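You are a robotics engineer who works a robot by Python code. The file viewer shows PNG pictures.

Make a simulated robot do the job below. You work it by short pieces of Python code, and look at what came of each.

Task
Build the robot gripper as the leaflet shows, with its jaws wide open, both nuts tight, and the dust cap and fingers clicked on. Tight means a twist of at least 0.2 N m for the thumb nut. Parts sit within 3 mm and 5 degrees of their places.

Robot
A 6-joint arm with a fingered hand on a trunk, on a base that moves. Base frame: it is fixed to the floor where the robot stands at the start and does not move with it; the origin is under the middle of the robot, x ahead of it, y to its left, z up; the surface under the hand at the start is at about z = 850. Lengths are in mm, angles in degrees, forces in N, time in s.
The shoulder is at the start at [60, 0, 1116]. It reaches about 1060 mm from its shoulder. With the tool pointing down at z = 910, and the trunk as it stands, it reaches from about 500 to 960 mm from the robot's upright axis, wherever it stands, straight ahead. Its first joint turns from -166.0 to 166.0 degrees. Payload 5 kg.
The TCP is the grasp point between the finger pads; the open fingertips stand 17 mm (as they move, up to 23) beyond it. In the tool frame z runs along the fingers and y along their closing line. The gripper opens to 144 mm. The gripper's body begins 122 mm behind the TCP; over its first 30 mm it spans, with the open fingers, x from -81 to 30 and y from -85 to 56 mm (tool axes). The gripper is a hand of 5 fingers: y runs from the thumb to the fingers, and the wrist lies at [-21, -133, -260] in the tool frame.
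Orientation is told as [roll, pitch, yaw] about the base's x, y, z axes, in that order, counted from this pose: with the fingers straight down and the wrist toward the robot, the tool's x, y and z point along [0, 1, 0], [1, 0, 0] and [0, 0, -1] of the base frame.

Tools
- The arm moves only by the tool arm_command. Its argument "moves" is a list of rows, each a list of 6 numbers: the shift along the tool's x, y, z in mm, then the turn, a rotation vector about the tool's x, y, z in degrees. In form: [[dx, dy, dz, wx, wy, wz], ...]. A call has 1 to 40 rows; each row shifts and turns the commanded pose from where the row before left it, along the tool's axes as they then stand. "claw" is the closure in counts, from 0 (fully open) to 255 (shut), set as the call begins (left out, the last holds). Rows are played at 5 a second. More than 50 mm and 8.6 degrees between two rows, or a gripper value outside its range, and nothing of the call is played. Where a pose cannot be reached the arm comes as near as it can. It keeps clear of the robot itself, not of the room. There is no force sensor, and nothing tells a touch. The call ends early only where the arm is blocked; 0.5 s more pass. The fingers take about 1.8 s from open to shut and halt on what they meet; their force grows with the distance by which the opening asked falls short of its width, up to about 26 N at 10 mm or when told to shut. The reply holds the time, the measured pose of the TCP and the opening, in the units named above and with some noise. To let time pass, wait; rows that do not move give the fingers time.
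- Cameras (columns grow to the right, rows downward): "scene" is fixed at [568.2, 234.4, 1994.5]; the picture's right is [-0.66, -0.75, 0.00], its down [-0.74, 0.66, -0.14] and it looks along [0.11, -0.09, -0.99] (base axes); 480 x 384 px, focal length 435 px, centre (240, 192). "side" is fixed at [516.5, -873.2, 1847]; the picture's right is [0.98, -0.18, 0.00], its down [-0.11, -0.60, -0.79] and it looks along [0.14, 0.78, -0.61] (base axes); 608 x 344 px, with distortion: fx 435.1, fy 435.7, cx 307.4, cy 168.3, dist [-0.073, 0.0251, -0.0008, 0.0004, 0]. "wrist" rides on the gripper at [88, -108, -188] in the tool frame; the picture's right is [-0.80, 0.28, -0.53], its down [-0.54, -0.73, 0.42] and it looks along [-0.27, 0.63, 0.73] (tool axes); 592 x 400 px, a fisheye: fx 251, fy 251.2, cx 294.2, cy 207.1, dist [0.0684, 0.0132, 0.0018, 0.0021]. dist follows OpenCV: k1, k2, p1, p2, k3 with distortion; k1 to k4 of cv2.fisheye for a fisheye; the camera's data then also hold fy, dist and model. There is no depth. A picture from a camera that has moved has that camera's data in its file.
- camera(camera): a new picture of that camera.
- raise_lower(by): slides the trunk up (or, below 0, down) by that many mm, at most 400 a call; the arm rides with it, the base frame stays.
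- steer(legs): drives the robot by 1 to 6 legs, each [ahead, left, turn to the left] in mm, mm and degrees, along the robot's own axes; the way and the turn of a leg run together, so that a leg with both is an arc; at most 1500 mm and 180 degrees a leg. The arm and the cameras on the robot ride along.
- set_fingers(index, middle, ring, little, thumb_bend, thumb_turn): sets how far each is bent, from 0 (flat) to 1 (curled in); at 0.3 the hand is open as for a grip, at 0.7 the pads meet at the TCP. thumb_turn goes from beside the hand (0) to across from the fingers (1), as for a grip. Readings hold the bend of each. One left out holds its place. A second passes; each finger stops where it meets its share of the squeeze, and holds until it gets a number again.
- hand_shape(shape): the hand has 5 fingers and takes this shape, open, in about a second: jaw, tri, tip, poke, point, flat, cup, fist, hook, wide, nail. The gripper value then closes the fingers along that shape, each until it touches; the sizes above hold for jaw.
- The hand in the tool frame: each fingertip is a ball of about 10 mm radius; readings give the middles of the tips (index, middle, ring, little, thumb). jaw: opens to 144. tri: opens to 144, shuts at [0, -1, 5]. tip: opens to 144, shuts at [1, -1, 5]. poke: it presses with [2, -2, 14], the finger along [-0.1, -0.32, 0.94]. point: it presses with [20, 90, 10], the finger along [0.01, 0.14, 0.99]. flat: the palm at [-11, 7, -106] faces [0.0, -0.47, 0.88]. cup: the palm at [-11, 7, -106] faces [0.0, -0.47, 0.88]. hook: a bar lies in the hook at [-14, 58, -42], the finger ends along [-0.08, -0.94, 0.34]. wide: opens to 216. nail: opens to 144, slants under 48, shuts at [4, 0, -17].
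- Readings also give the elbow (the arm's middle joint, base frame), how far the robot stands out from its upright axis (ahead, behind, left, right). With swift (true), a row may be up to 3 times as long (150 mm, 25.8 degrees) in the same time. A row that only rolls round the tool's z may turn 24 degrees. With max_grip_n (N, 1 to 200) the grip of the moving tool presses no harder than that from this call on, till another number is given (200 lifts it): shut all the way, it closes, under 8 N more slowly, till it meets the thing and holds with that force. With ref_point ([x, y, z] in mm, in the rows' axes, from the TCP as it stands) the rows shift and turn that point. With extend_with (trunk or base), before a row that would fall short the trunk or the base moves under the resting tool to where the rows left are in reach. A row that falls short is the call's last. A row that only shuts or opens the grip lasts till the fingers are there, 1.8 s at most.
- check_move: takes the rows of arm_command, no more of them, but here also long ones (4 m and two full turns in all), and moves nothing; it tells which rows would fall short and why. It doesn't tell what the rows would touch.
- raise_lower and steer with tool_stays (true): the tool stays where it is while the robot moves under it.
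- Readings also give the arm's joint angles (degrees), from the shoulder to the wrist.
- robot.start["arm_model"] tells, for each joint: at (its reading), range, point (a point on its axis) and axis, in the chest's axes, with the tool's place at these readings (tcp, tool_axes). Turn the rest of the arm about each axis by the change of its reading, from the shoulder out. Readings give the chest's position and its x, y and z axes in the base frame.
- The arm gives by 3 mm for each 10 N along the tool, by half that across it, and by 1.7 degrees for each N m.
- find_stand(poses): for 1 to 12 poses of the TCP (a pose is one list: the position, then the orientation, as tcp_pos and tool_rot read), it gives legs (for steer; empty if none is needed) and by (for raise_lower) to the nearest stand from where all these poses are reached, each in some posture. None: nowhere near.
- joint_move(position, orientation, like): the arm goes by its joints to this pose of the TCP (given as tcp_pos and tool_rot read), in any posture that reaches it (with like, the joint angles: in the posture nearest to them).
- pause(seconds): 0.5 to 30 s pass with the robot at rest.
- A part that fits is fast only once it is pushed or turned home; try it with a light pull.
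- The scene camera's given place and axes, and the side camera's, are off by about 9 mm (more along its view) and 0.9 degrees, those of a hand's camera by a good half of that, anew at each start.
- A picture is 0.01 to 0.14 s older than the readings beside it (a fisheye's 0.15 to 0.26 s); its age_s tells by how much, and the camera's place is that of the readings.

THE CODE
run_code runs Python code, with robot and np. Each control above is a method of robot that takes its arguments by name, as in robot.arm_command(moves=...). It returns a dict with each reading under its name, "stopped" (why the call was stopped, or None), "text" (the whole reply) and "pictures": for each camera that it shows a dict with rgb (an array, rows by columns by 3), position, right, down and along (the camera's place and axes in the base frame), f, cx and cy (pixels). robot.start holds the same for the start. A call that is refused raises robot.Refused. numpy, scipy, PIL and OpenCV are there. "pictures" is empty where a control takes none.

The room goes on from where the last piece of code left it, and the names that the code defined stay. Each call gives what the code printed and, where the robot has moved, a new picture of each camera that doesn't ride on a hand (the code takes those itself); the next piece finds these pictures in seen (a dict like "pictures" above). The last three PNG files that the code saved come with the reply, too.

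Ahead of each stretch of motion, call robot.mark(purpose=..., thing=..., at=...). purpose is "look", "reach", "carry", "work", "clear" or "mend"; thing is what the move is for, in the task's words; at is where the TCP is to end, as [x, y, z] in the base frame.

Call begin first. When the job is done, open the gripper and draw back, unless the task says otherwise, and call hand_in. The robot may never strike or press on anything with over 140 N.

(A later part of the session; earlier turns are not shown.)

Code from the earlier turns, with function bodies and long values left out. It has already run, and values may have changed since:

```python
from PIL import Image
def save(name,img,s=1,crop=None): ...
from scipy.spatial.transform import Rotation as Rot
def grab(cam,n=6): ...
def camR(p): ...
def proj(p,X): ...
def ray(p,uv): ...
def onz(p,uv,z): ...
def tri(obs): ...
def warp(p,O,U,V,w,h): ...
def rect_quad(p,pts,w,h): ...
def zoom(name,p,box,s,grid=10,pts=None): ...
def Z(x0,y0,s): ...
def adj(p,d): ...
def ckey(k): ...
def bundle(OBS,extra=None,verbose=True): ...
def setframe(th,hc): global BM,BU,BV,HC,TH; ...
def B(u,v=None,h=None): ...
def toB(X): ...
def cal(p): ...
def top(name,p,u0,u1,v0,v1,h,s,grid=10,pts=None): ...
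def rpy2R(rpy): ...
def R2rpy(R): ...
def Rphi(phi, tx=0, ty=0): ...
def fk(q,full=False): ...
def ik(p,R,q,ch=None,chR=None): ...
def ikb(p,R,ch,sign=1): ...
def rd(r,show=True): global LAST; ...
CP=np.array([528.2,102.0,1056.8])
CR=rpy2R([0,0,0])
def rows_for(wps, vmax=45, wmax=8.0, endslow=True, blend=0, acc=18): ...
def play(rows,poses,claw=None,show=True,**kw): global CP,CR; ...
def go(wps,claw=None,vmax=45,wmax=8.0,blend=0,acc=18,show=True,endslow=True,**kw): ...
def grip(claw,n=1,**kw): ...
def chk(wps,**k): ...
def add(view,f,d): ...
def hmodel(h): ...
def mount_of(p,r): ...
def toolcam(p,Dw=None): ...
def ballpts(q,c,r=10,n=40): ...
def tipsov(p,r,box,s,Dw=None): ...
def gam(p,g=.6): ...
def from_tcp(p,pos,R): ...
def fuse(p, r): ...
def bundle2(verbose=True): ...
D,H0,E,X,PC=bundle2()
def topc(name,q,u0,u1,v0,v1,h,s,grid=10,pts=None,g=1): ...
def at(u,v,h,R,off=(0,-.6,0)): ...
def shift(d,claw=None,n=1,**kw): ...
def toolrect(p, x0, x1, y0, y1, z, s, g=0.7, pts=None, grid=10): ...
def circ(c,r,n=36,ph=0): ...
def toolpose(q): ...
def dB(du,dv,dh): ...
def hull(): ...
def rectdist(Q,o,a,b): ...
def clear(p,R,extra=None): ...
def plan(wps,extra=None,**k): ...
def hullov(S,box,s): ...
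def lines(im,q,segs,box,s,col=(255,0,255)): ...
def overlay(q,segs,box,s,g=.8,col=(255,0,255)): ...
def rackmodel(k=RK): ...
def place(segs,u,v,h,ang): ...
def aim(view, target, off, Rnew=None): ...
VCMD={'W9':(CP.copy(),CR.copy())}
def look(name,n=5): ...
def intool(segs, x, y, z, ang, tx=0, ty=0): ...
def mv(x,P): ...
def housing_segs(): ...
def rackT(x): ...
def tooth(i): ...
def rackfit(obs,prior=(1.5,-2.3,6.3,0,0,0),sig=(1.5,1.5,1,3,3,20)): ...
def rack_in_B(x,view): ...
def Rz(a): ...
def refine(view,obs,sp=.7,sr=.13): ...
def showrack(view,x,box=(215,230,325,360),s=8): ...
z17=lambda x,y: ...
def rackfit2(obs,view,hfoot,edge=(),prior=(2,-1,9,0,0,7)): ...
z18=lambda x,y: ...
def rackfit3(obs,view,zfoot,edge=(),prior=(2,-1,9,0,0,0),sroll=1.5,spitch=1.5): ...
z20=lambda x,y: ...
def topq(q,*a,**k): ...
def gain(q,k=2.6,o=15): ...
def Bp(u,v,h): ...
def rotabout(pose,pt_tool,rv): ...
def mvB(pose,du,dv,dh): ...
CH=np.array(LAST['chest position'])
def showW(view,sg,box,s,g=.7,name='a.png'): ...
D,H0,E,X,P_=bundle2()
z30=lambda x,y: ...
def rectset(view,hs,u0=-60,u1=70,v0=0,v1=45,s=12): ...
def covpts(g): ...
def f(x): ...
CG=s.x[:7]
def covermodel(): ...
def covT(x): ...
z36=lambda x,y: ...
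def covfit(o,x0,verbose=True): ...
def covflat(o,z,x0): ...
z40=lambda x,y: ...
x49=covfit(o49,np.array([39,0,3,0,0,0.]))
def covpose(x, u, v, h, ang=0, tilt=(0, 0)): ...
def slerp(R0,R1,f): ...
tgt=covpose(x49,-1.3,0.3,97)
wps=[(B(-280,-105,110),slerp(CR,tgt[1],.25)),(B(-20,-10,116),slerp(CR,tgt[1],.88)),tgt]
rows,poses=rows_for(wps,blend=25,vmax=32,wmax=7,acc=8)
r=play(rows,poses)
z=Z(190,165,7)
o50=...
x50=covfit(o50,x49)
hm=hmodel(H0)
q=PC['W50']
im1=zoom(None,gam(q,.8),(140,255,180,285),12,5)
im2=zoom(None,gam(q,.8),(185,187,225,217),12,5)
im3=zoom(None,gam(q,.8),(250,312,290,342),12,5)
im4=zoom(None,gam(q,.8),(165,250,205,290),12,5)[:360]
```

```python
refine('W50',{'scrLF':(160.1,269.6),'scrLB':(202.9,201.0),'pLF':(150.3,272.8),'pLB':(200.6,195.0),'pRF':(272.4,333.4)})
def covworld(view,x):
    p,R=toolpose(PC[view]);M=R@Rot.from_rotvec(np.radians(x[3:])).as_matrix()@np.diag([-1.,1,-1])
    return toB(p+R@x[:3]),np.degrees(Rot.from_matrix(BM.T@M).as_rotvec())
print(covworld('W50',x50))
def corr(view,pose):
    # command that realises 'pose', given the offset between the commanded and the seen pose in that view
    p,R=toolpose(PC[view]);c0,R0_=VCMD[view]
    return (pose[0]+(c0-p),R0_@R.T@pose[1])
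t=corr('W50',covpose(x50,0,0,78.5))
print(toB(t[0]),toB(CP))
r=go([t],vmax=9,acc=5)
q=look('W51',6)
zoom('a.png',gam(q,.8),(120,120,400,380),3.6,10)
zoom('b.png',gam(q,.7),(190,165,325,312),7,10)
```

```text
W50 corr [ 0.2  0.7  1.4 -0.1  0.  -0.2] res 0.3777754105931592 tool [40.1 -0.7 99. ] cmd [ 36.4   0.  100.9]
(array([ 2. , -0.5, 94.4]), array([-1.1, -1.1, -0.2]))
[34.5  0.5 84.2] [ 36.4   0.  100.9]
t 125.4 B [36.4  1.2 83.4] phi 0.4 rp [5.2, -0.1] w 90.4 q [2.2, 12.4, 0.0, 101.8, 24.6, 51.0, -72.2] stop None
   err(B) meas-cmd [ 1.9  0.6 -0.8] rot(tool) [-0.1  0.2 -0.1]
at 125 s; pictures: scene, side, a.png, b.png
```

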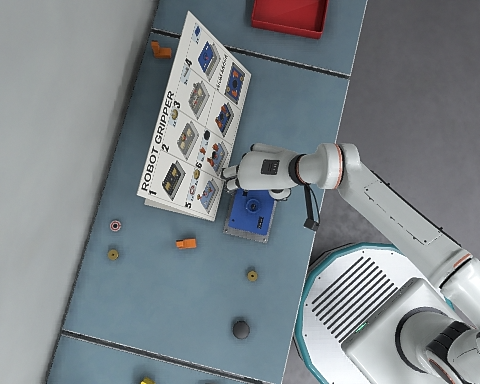

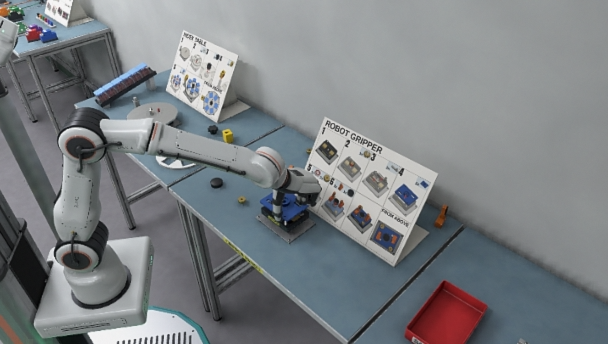

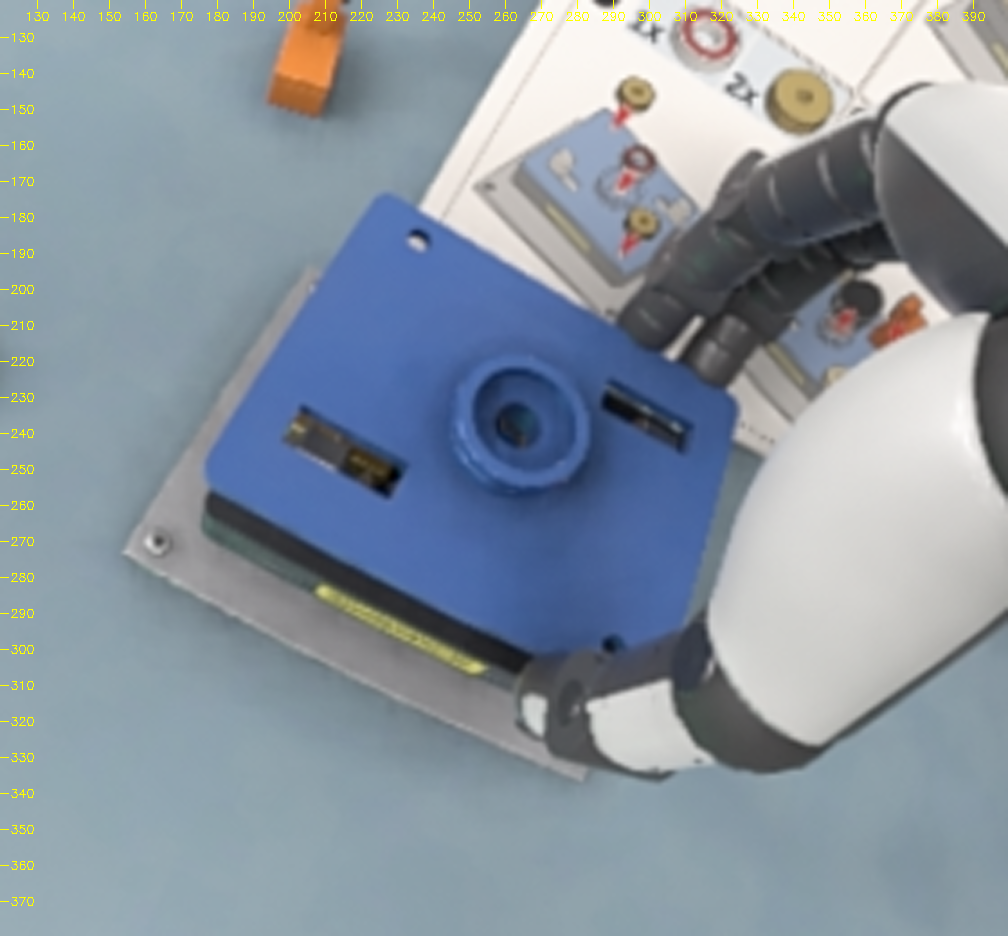

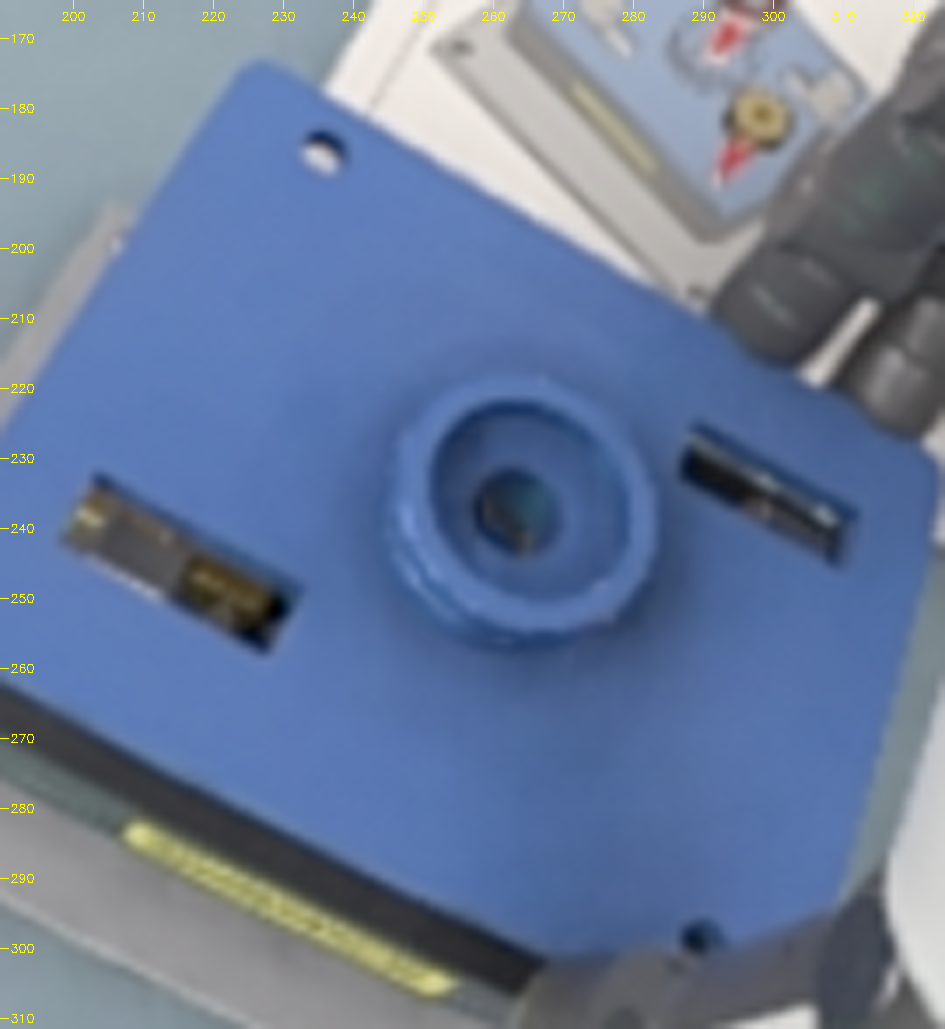

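```python
q=PC['W51']
for k in ['scrLB','scrLF','pLF','pRF','pLB']: print(k,toB(hm[k]),proj(q,hm[k]))
im1=zoom(None,gam(q,.8),(145,255,185,285),12,5);im2=zoom(None,gam(q,.8),(190,185,230,215),12,5);im3=zoom(None,gam(q,.8),(260,315,300,345),12,5);im4=zoom(None,gam(q,.8),(195,230,235,260),12,5)
Image.fromarray(np.vstack([np.hstack([im1,im2]),np.hstack([im3,im4])])).save('a.png')
```

```text
scrLB [-71.9  51.7   7.8] [206.8 199.8]
scrLF [-71.9 -51.7   7.8] [162.2 269.7]
pLF [-79.7 -59.6   4.7] [152.1 273. ]
pRF [ 79.7 -59.6   4.7] [280.  336.4]
pLB [-79.7  59.6   4.7] [204.2 193.6]
at 125 s; pictures: a.png
```

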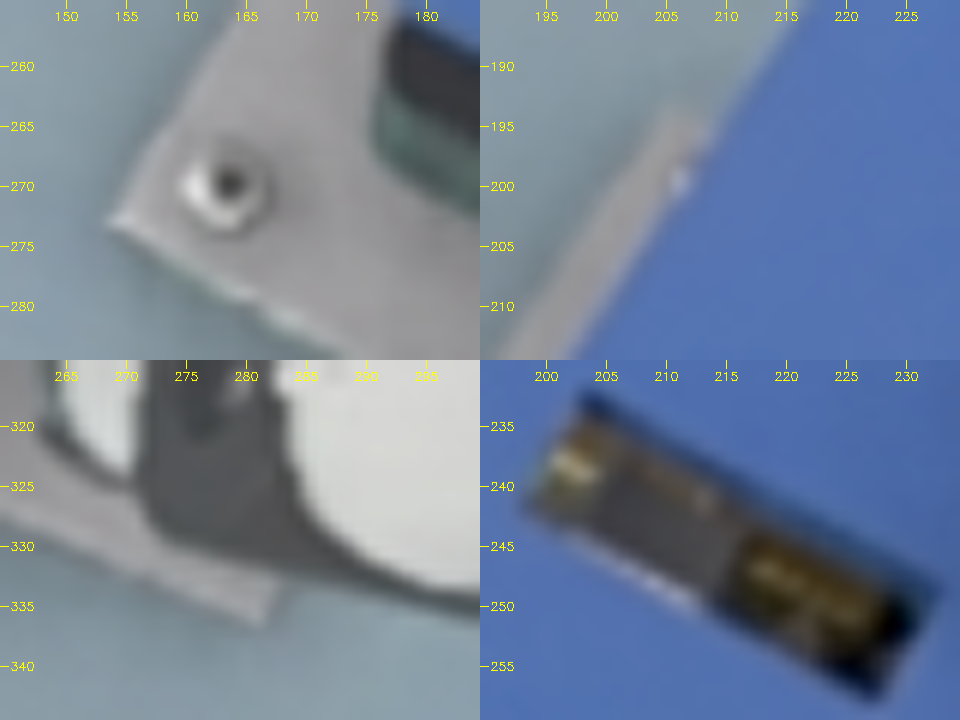

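```python
refine('W51',{'scrLF':(163.5,269.8),'pLF':(153.3,273.0),'pLB':(205.2,192.9),'pRF':(281.4,336.6)})
z=Z(190,165,7)
o51={'covLB':z(325,153),'covRF':z(699,940),'sl8':z(97,469),'sl7':z(58,540),'sl6':z(270,658),'sl5':z(306,584),'sl4':z(693,419),'sl1':z(860,512),'sl2':z(842,571),'sl3':z(674,474)}
x51=covfit(o51,x50);print(covworld('W51',x51))
q=PC['W51']
def rectB(u0,u1,v0,v1,h):return B(np.array([(u0,v0,h),(u1,v0,h),(u1,v1,h),(u0,v1,h),(u0,v0,h)]))
def circB(u,v,r,h):
    P=circ((u,v),r,32);return B(np.c_[np.vstack([P,P[:1]]),np.full(33,h)])
segs=[rectB(-49,-35,-30.5,-22.5,71),rectB(35,49,22.5,30.5,71),circB(0,0,6,68.7),circB(-45.8,40,3,64.1),circB(45.8,-40,3,64.1),rectB(-62,62,-48.3,48.3,48.3)]
box=(170,165,325,320)
im=overlay(q,segs,box,6.5,.7)
p,R=toolpose(q)
im=lines(im,q,[p+covT(x51)(S)@R.T for S in covermodel()],np.array(box),6.5,(0,255,0))
Image.fromarray(im).save('a.png')
```

```text
W51 corr [-1.   0.1  0.2 -0.  -0.1  0. ] res 0.5435991094704207 tool [36.7  0.1 82.9] cmd [34.5  0.5 84.2]
cover in tool [37.8  0.3  7.3 -0.1 -5.2  0.2] sd [0.2 0.4 0.8 0.6 0.5 0.2] res 0.26152616543356544
(array([-1.6,  0.1, 79. ]), array([0. , 0.1, 0.3]))
at 125 s; pictures: a.png
```

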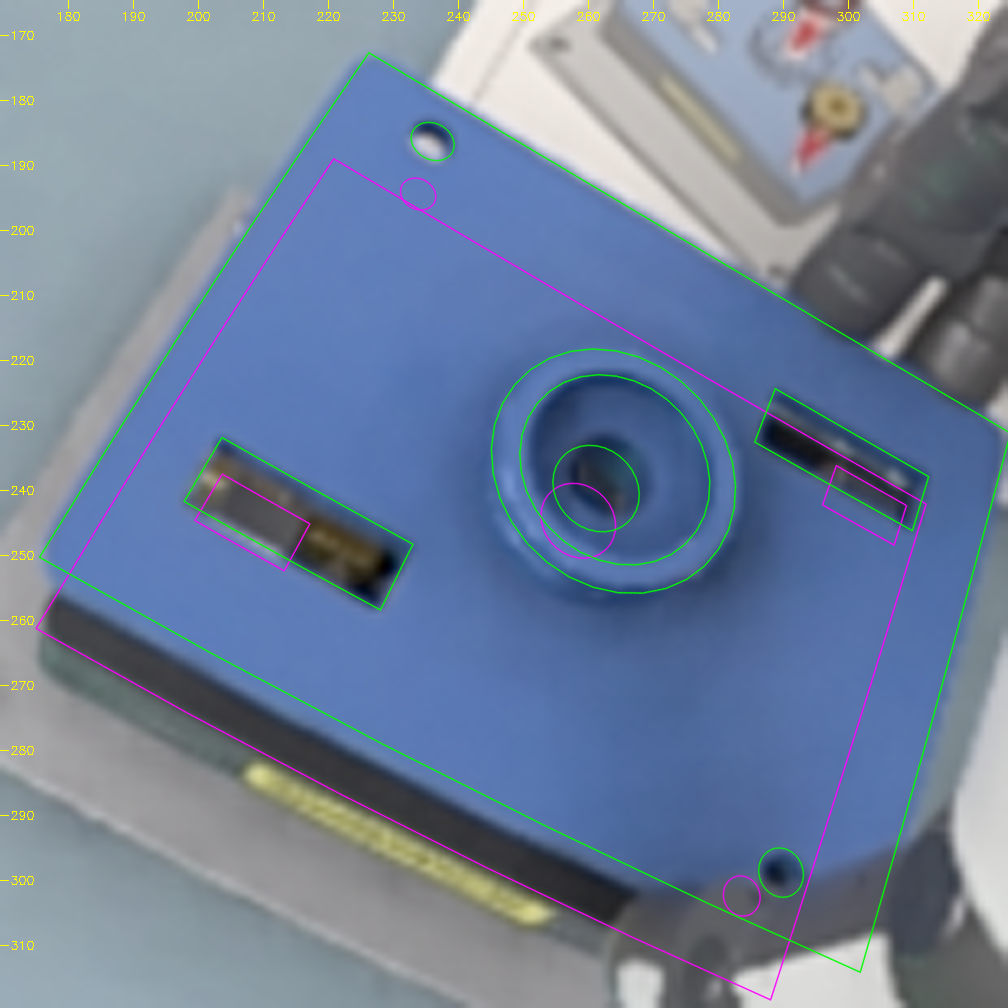

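```python
t=corr('W51',covpose(x51,0,0.1,72.5))
t1=mvB(t,0,0,4.5)
r=go([t1,t],vmax=3,acc=3)
q=look('W52',6)
def hz(view,name='a.png'):
    q=PC[view];ims=[]
    for k in ['scrLF','pLB','pRF']:
        c=proj(q,hm[k]);print(k,c);x0,y0=int(c[0])-20,int(c[1])-15
        ims.append(zoom(None,gam(q,.8),(x0,y0,x0+40,y0+30),12,5))
    ims.append(zoom(None,gam(q,.8),(195,230,235,260),12,5))
    Image.fromarray(np.vstack([np.hstack(ims[:2]),np.hstack(ims[2:])])).save(name)
hz('W52')
zoom('b.png',gam(q,.7),(190,165,325,312),7,10)
```

```text
t 126.2 B [38.5  1.3 76.7] phi -0.1 rp [5.1, 0.0] w 90.4 q [2.3, 12.8, 0.0, 102.2, 25.0, 50.0, -72.1] stop None
   err(B) meas-cmd [ 2.4  0.9 -1. ] rot(tool) [-0.   0.1  0.1]
scrLF [160.2 268.2]
pLB [202.7 190.4]
pRF [281.  335.5]
at 126 s; pictures: scene, side, a.png, b.png
```

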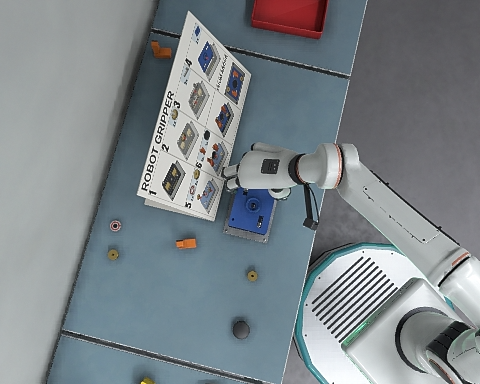

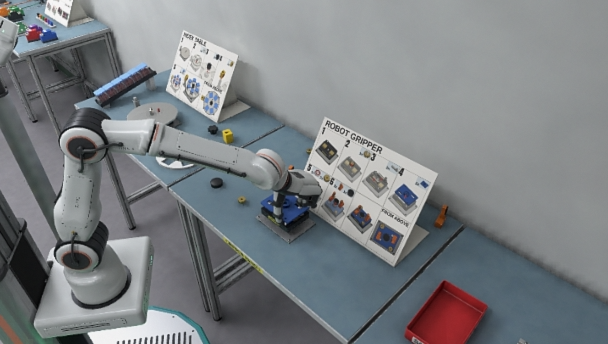

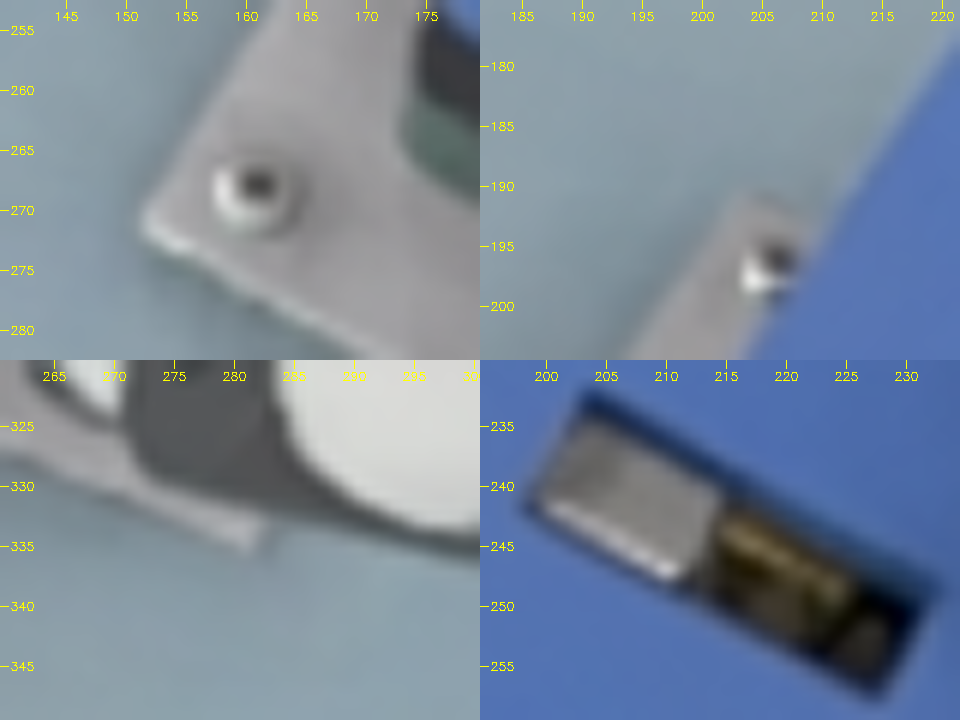

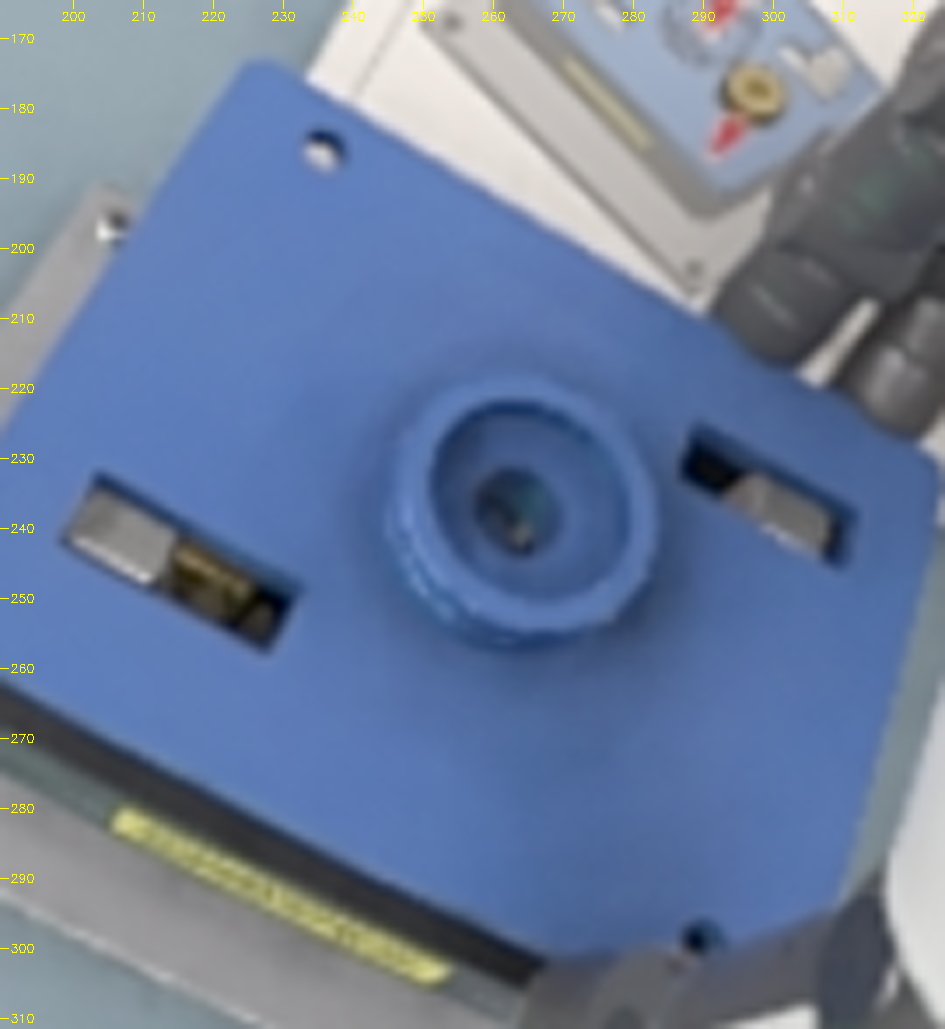

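```python
refine('W52',{'scrLF':(161.2,268.0),'pLF':(151.0,271.6),'pLB':(203.2,189.9),'pRF':(281.7,335.3),'scrLB':(206.1,196.3)})
print(covworld('W52',x51))
def ovl(view,x,name='a.png',box=(170,165,325,320),s=6.5):
    q=PC[view];im=overlay(q,segs,box,s,.7)
    p,R=toolpose(q)
    im=lines(im,q,[p+covT(x)(S)@R.T for S in covermodel()],np.array(box),s,(0,255,0))
    Image.fromarray(im).save(name)
ovl('W52',x51,box=(192,215,318,265),s=9)
```

```text
W52 corr [-0.5  0.  -0.1 -0.1 -0.1  0. ] res 0.3224668401807662 tool [39.5  0.2 77. ] cmd [36.1  0.4 77.7]
(array([ 1.2,  0.5, 73. ]), array([-0.1, -0. , -0.2]))
at 126 s; pictures: a.png
```

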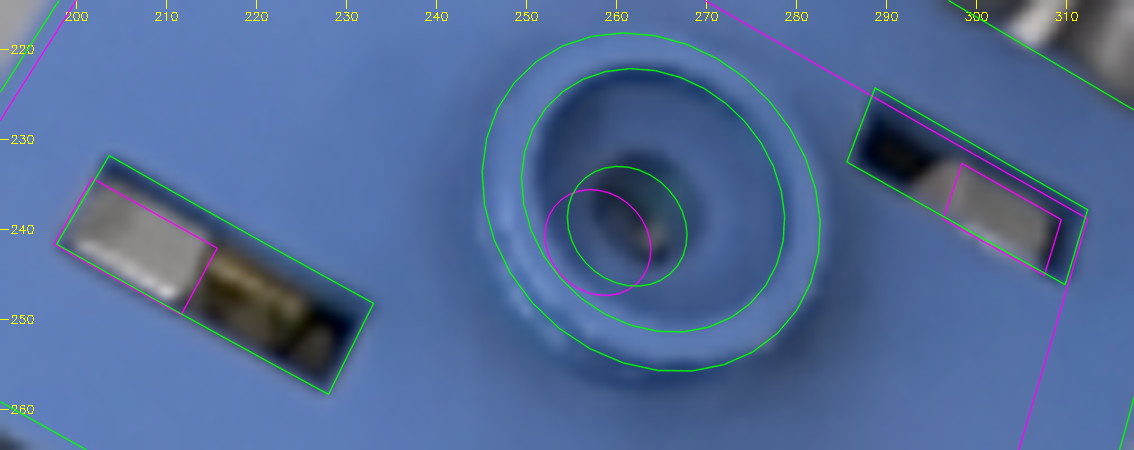

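```python
R1=Rot.from_euler('z',0.15,degrees=True).as_matrix()@CR
t1=(dB(-0.8,-0.3,-1.5),R1);t=(dB(-0.8,-0.3,-8),R1)
r=go([t1,t],vmax=2.5,acc=2.5)
q=look('W53',6)
hz('W53')
zoom('b.png',gam(q,.7),(190,165,325,312),7,10)
```

```text
t 127.5 B [37.4  1.1 69.4] phi 0.3 rp [5.1, -0.1] w 90.3 q [2.2, 13.1, 0.0, 102.9, 26.1, 49.2, -73.1] stop None
   err(B) meas-cmd [ 2.1  1.1 -0.3] rot(tool) [-0.1  0.1 -0.2]
scrLF [161.6 266.3]
pLB [205.5 187.6]
pRF [284.9 335.9]
at 127 s; pictures: scene, side, a.png, b.png
```

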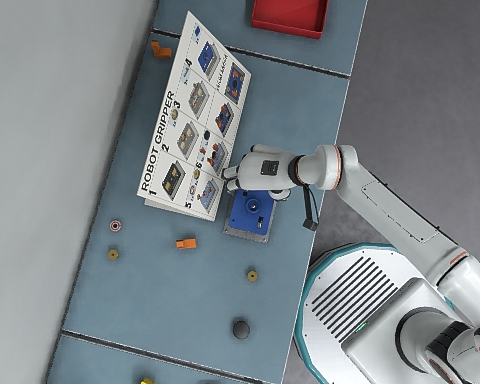

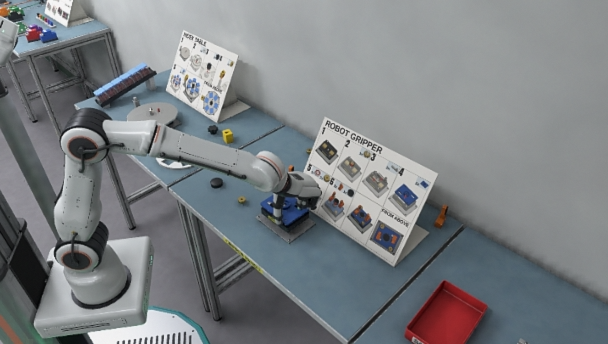

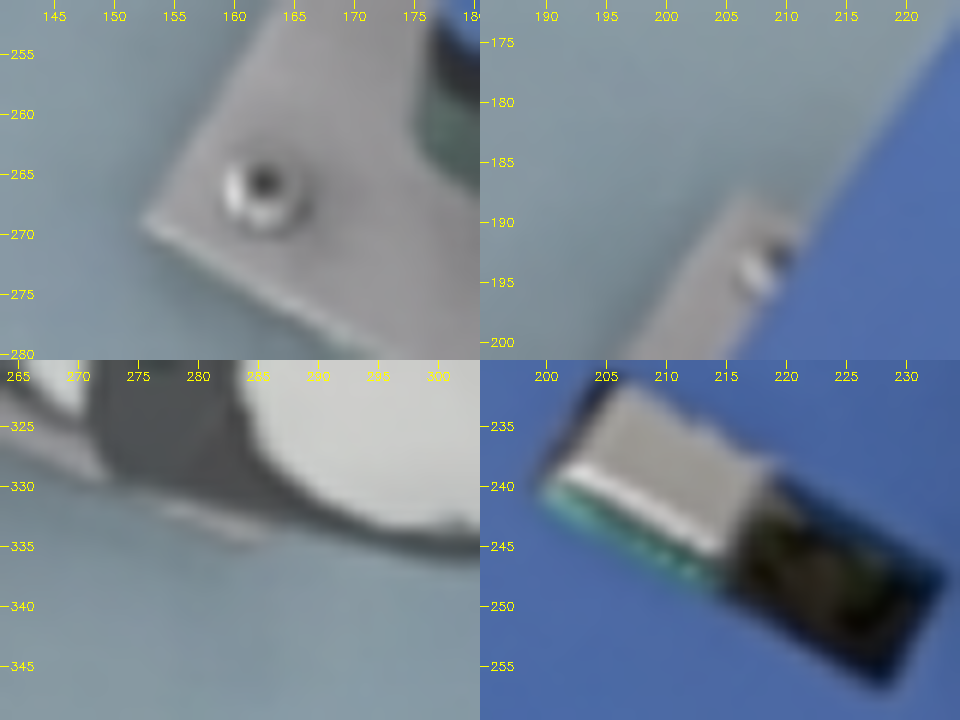

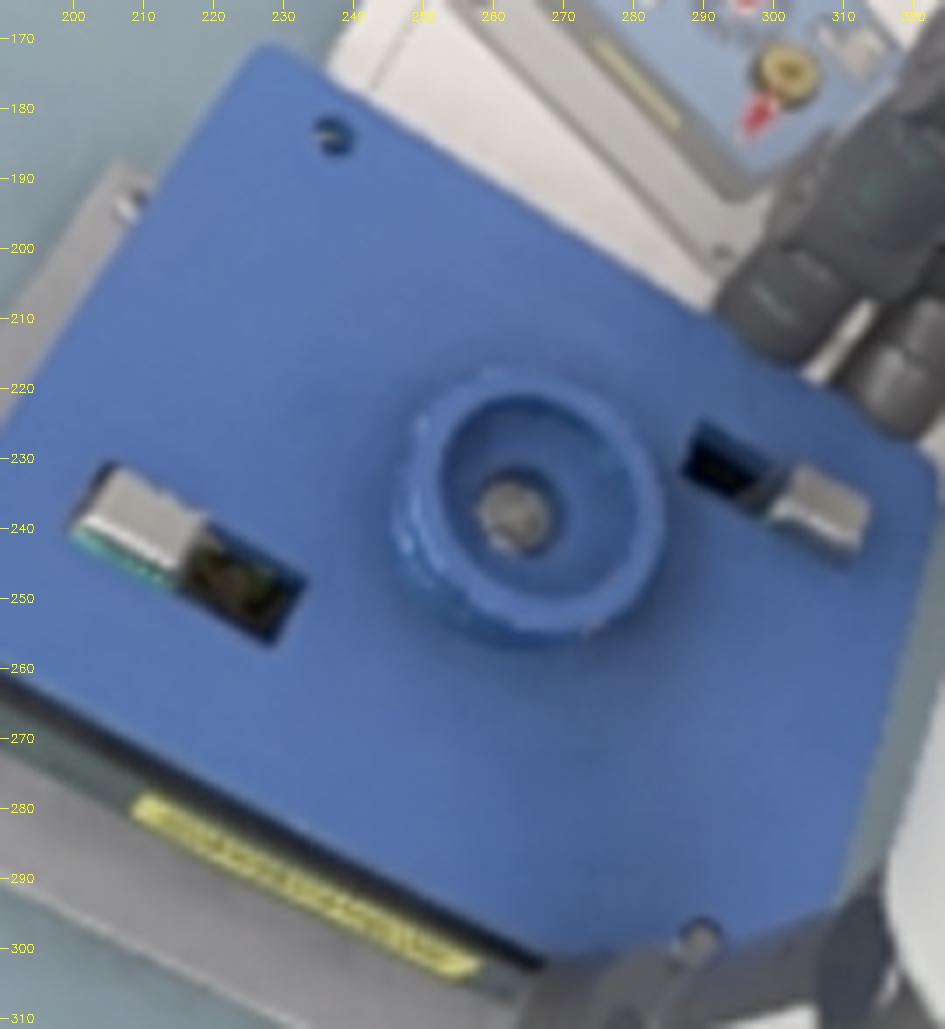

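```python
refine('W53',{'scrLF':(162.6,265.8),'pLF':(152.0,269.2),'pLB':(206.0,186.8),'pRF':(285.6,335.3),'scrLB':(209.0,193.2)})
z=Z(190,165,7)
o53={'covLB':z(334,136),'covRF':z(700,940),'sl8':z(106,458),'sl7':z(66,528),'sl6':z(274,650),'sl5':z(311,578),'sl4':z(700,416),'sl3':z(680,472),'sl2':z(846,571)}
x53=covfit(o53,x51);print(covworld('W53',x53))
p,R=toolpose(PC['W53']);cp=covpts(CG)
for k in ['covLB','covRF']:print(k,toB(p+R@covT(x53)(cp[k])))
print(toB(X['studB']),toB(X['studF']),toB(X['pin']),toB(hm['studB']),toB(hm['studF']))
ovl('W53',x53,box=(222,172,252,197),s=25,name='a.png')
ovl('W53',x53,box=(275,286,305,311),s=25,name='b.png')
im1=zoom(None,gam(PC['W53'],.6),(227,174,247,194),25,5);im2=zoom(None,gam(PC['W53'],.6),(280,288,300,308),25,5);im3=zoom(None,gam(PC['W53'],.6),(253,228,273,248),25,5)
Image.fromarray(np.hstack([im1,im3,im2])).save('c.png')
```

```text
W53 corr [-0.5  0.2 -0.1 -0.1 -0.1  0. ] res 0.20824548852576188 tool [38.  -0.1 69. ] cmd [35.3  0.1 69.7]
cover in tool [37.7  0.3  5.3 -0.6 -3.1  0.3] sd [0.2 0.4 0.7 0.5 0.5 0.2] res 0.38910215355426203
(array([-0.1,  0.1, 67.1]), array([ 0.5,  2. , -0.1]))
covLB [-45.9  39.9  69.1]
covRF [ 45.7 -39.7  65.2]
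[-45.8  40.   64.1] [ 45.8 -40.   64.1] [ 0.   0.  47.5] [-45.8  40.   64.1] [ 45.8 -40.   64.1]
at 127 s; pictures: a.png, b.png, c.png
```

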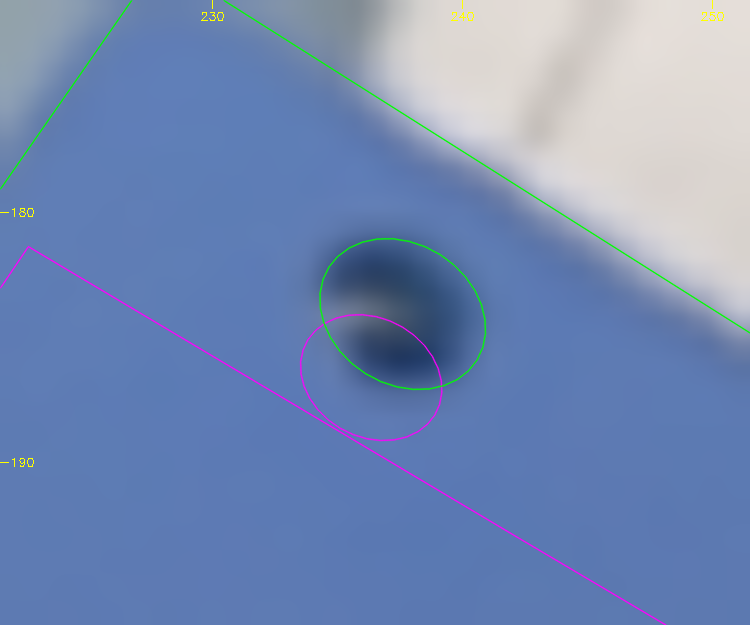

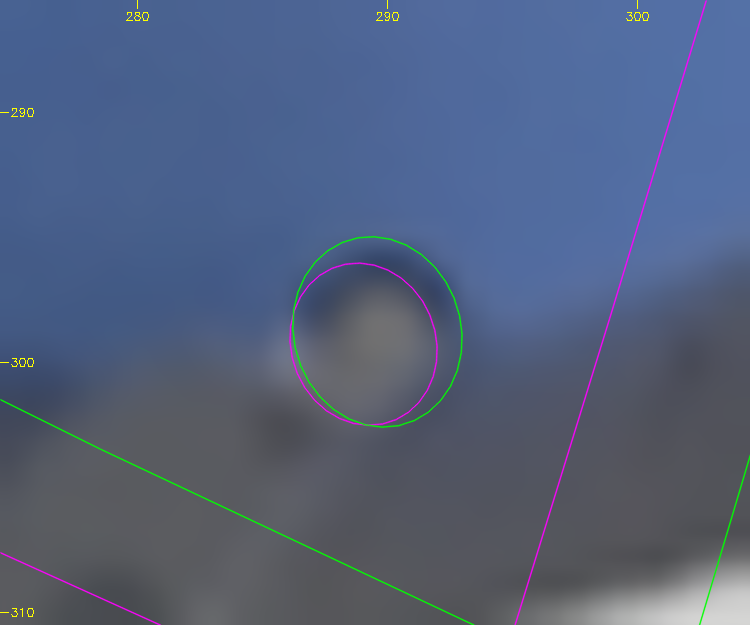

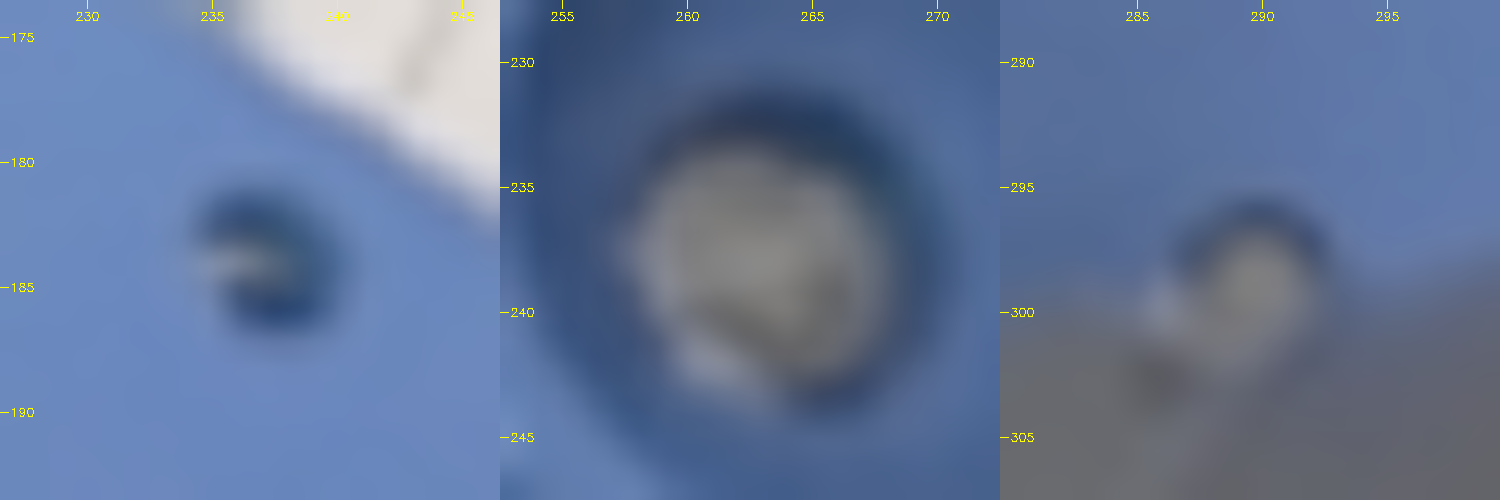

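```python
t1=(dB(0.7,-0.7,-0.5),CR);t=(dB(0.7,-0.7,-3.2),CR)
r=go([t1,t],vmax=1.5,acc=1.5)
q=look('W54',6)
hz('W54')
zoom('b.png',gam(q,.7),(190,165,325,312),7,10)
im1=zoom(None,gam(q,.6),(227,174,247,194),25,5);im2=zoom(None,gam(q,.6),(280,288,300,308),25,5);im3=zoom(None,gam(q,.6),(253,228,273,248),25,5)
Image.fromarray(np.hstack([im1,im3,im2])).save('c.png')
```

```text
t 128.4 B [38.3  1.  66.3] phi 0.3 rp [5.0, -0.1] w 90.6 q [2.3, 13.2, 0.0, 103.1, 26.4, 49.0, -73.5] stop None
   err(B) meas-cmd [ 2.3  1.6 -0.2] rot(tool) [-0.1  0.  -0.2]
scrLF [162.  264.7]
pLB [206.4 185.7]
pRF [286.3 335.1]
at 128 s; pictures: scene, side, a.png, b.png, c.png
```

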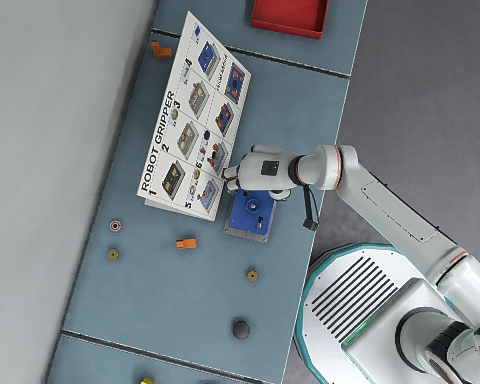

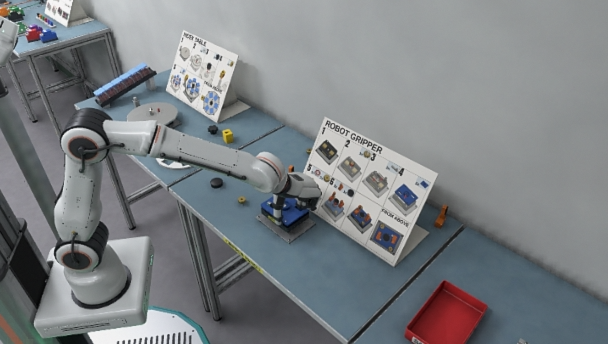

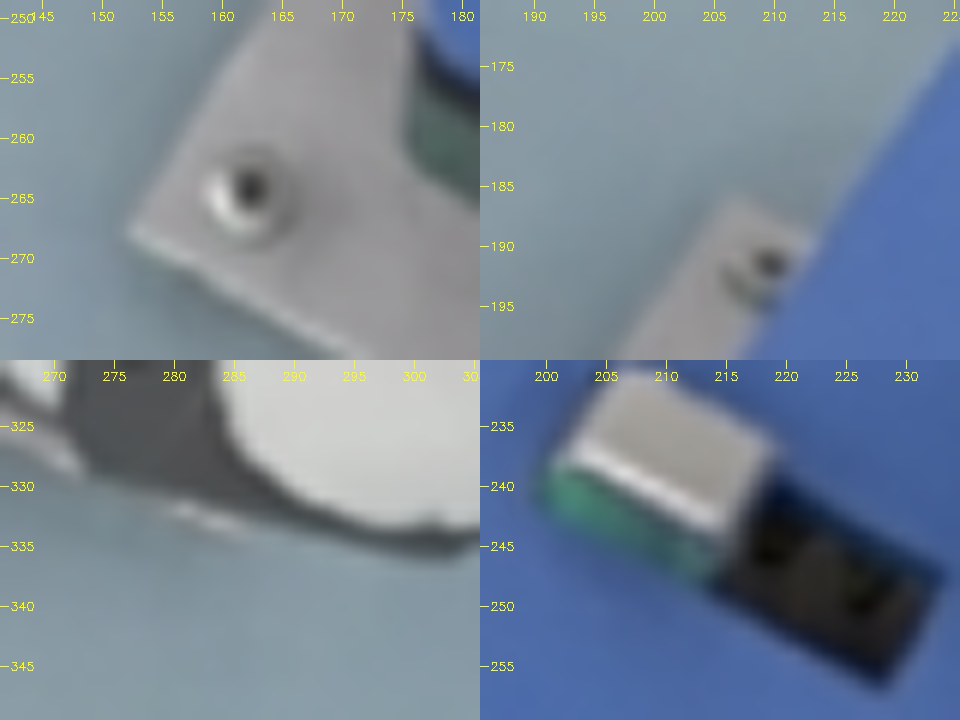

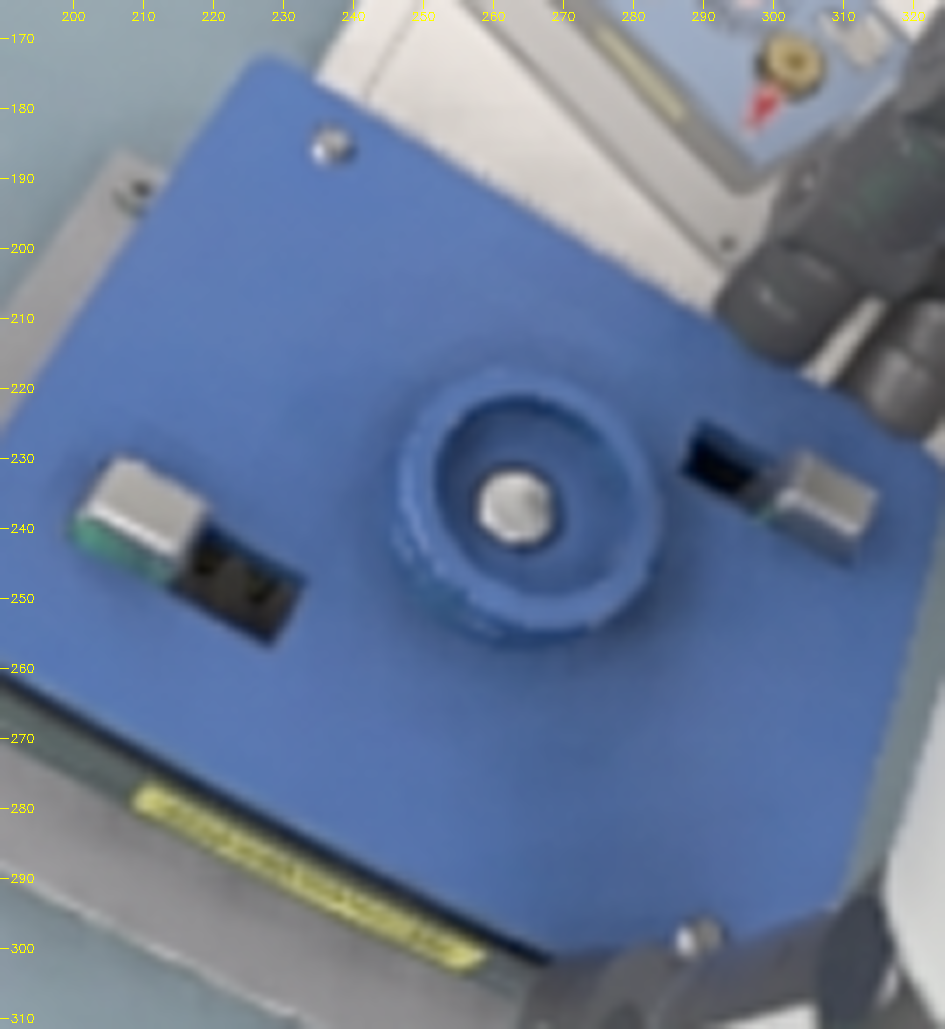

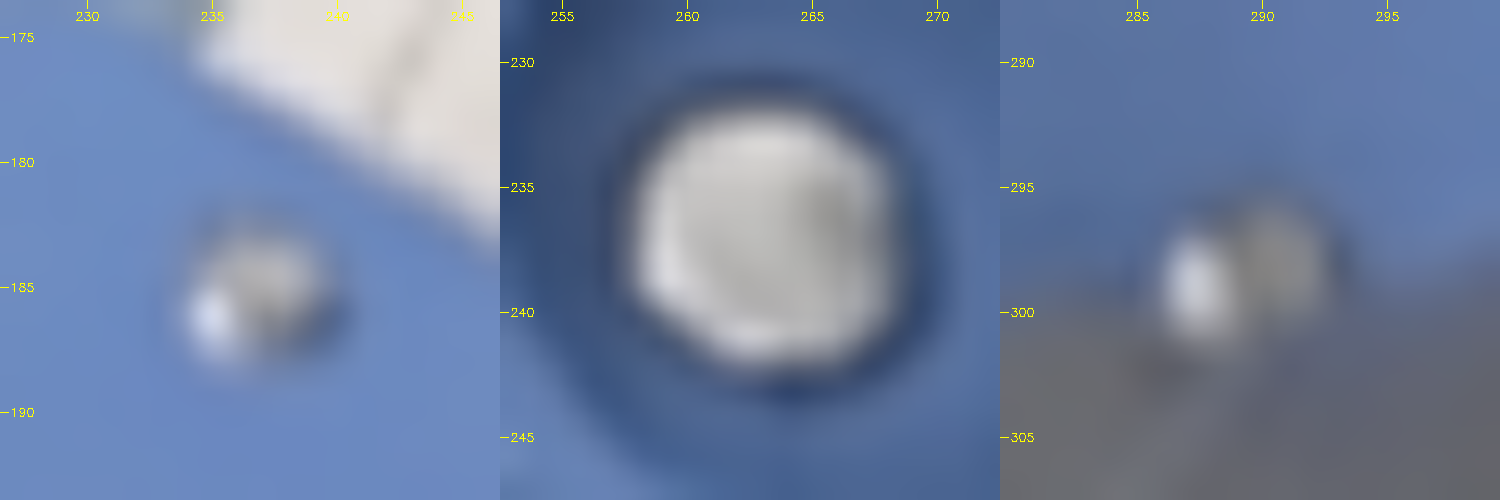

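```python
r=go([(dB(-0.3,0,-11.3),CR)],vmax=3,acc=2)
print(r['fingertips'])
q=look('W55',5)
hz('W55')
zoom('b.png',gam(q,.7),(170,165,325,312),6.5,10)
```

```text
t 129.8 B [37.5 -0.6 57.2] phi 0.3 rp [5.0, -0.2] w 90.4 q [2.4, 13.9, 0.0, 103.9, 28.0, 47.6, -74.7] stop None
   err(B) meas-cmd [1.9 0.1 2. ] rot(tool) [-0.2  0.  -0.2]
[[12.7, 55.9, 5.4], [-12.1, 56.5, 6.0], [-35.7, -5.8, -93.0], [-52.1, -7.8, -99.8], [0.0, -56.1, 4.3]]
scrLF [162.2 261.5]
pLB [207.8 181.2]
pRF [290.1 334.1]
at 130 s; pictures: scene, side, a.png, b.png
```

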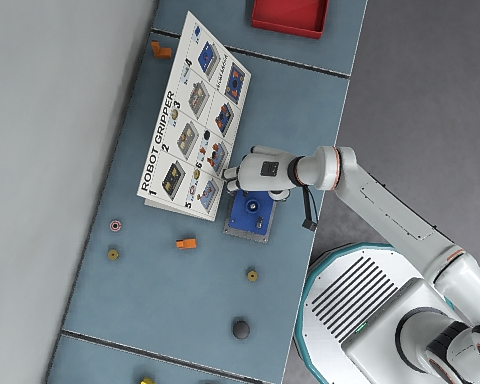

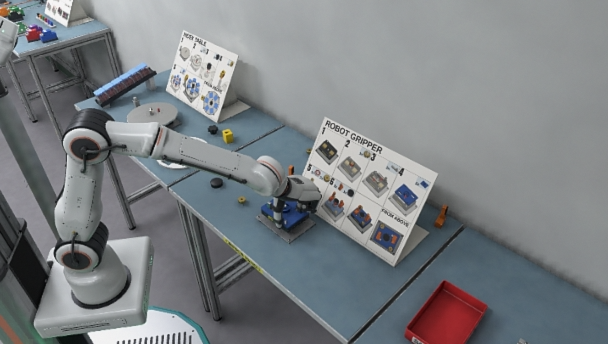

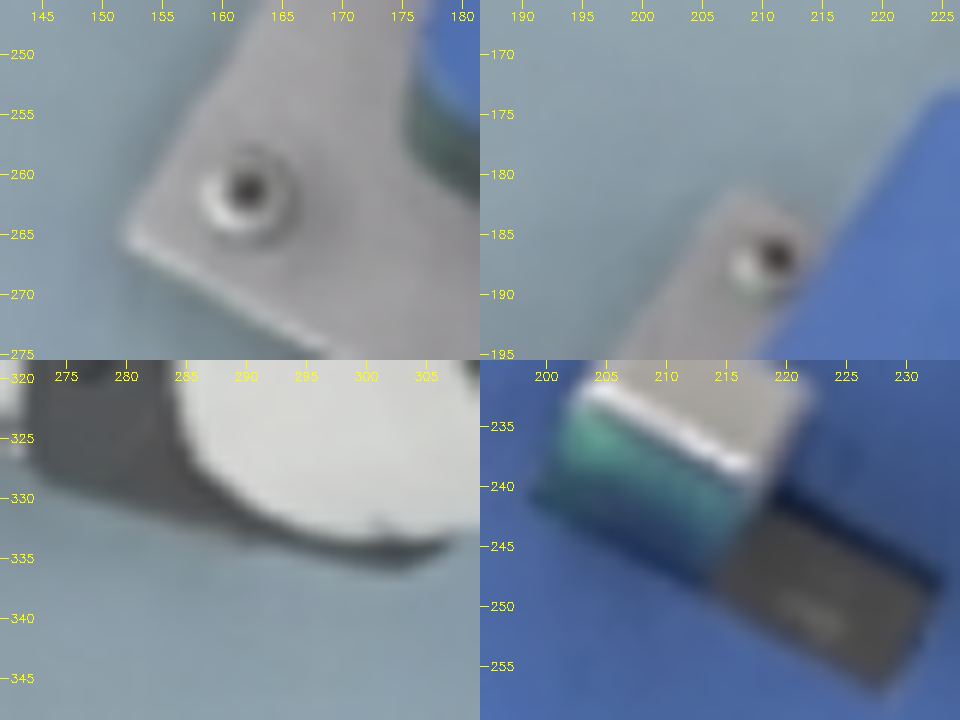

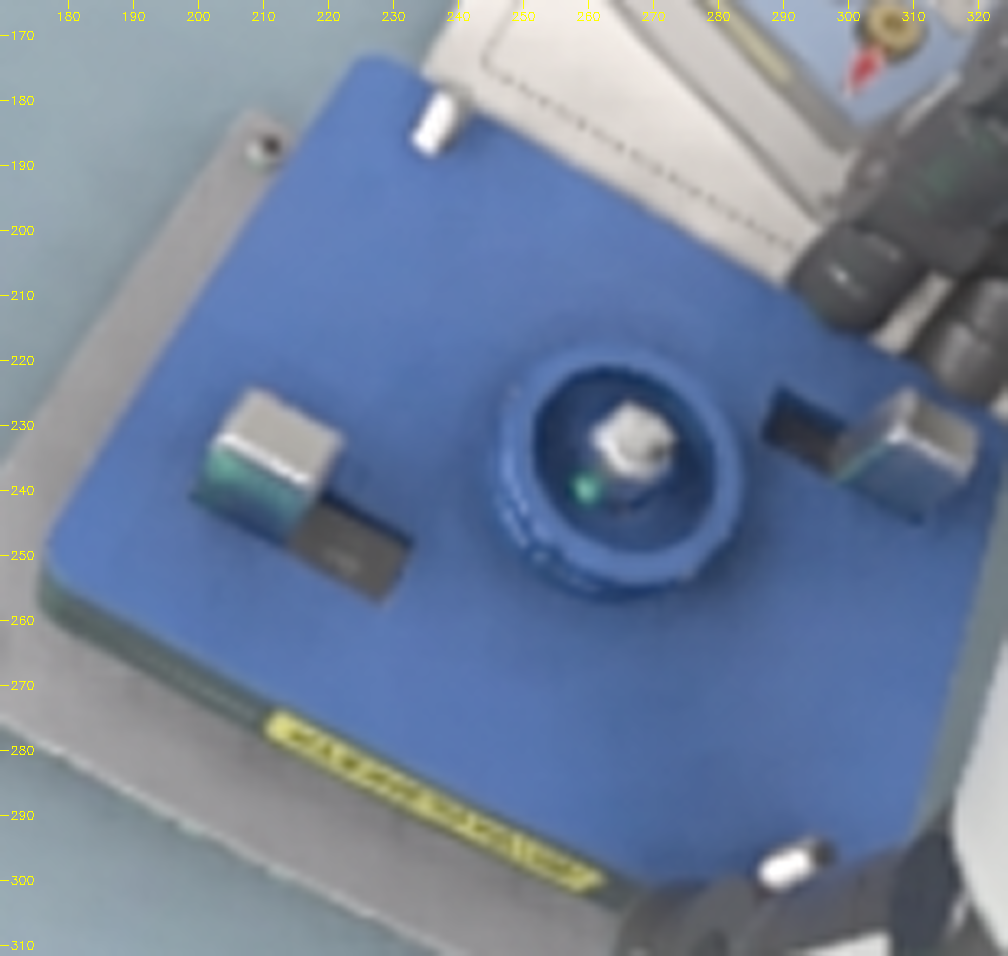

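```python
robot.mark(purpose='clear',thing='cover',at=B(10,0,110).tolist())
rows,poses=rows_for([(dB(0,0,30),CR),(B(5,-5,112),Rphi(-10))],vmax=22,acc=10,blend=8)
rows=[[0]*6]+rows;poses=[(CP,CR)]+poses
r=play(rows,poses,claw=50)
q=look('W56',6)
zoom('a.png',gam(q,.75),(150,165,350,345),5.5,10)
sd=grab('side',6);qd=dict(PC['SD']);qd['rgb']=sd['rgb']
zoom('c.png',qd,(245,180,325,250),11,10)
```

```text
t 132.5 B [  6.3  -5.1 111.8] phi -10.3 rp [0.0, 0.2] w 116.3 q [-5.0, 3.4, 0.0, 108.1, 10.2, 40.7, -43.7] stop None
   err(B) meas-cmd [ 1.3 -0.1 -0.2] rot(tool) [0.2 0.  0.3]
at 133 s; pictures: scene, side, a.png, c.png
```

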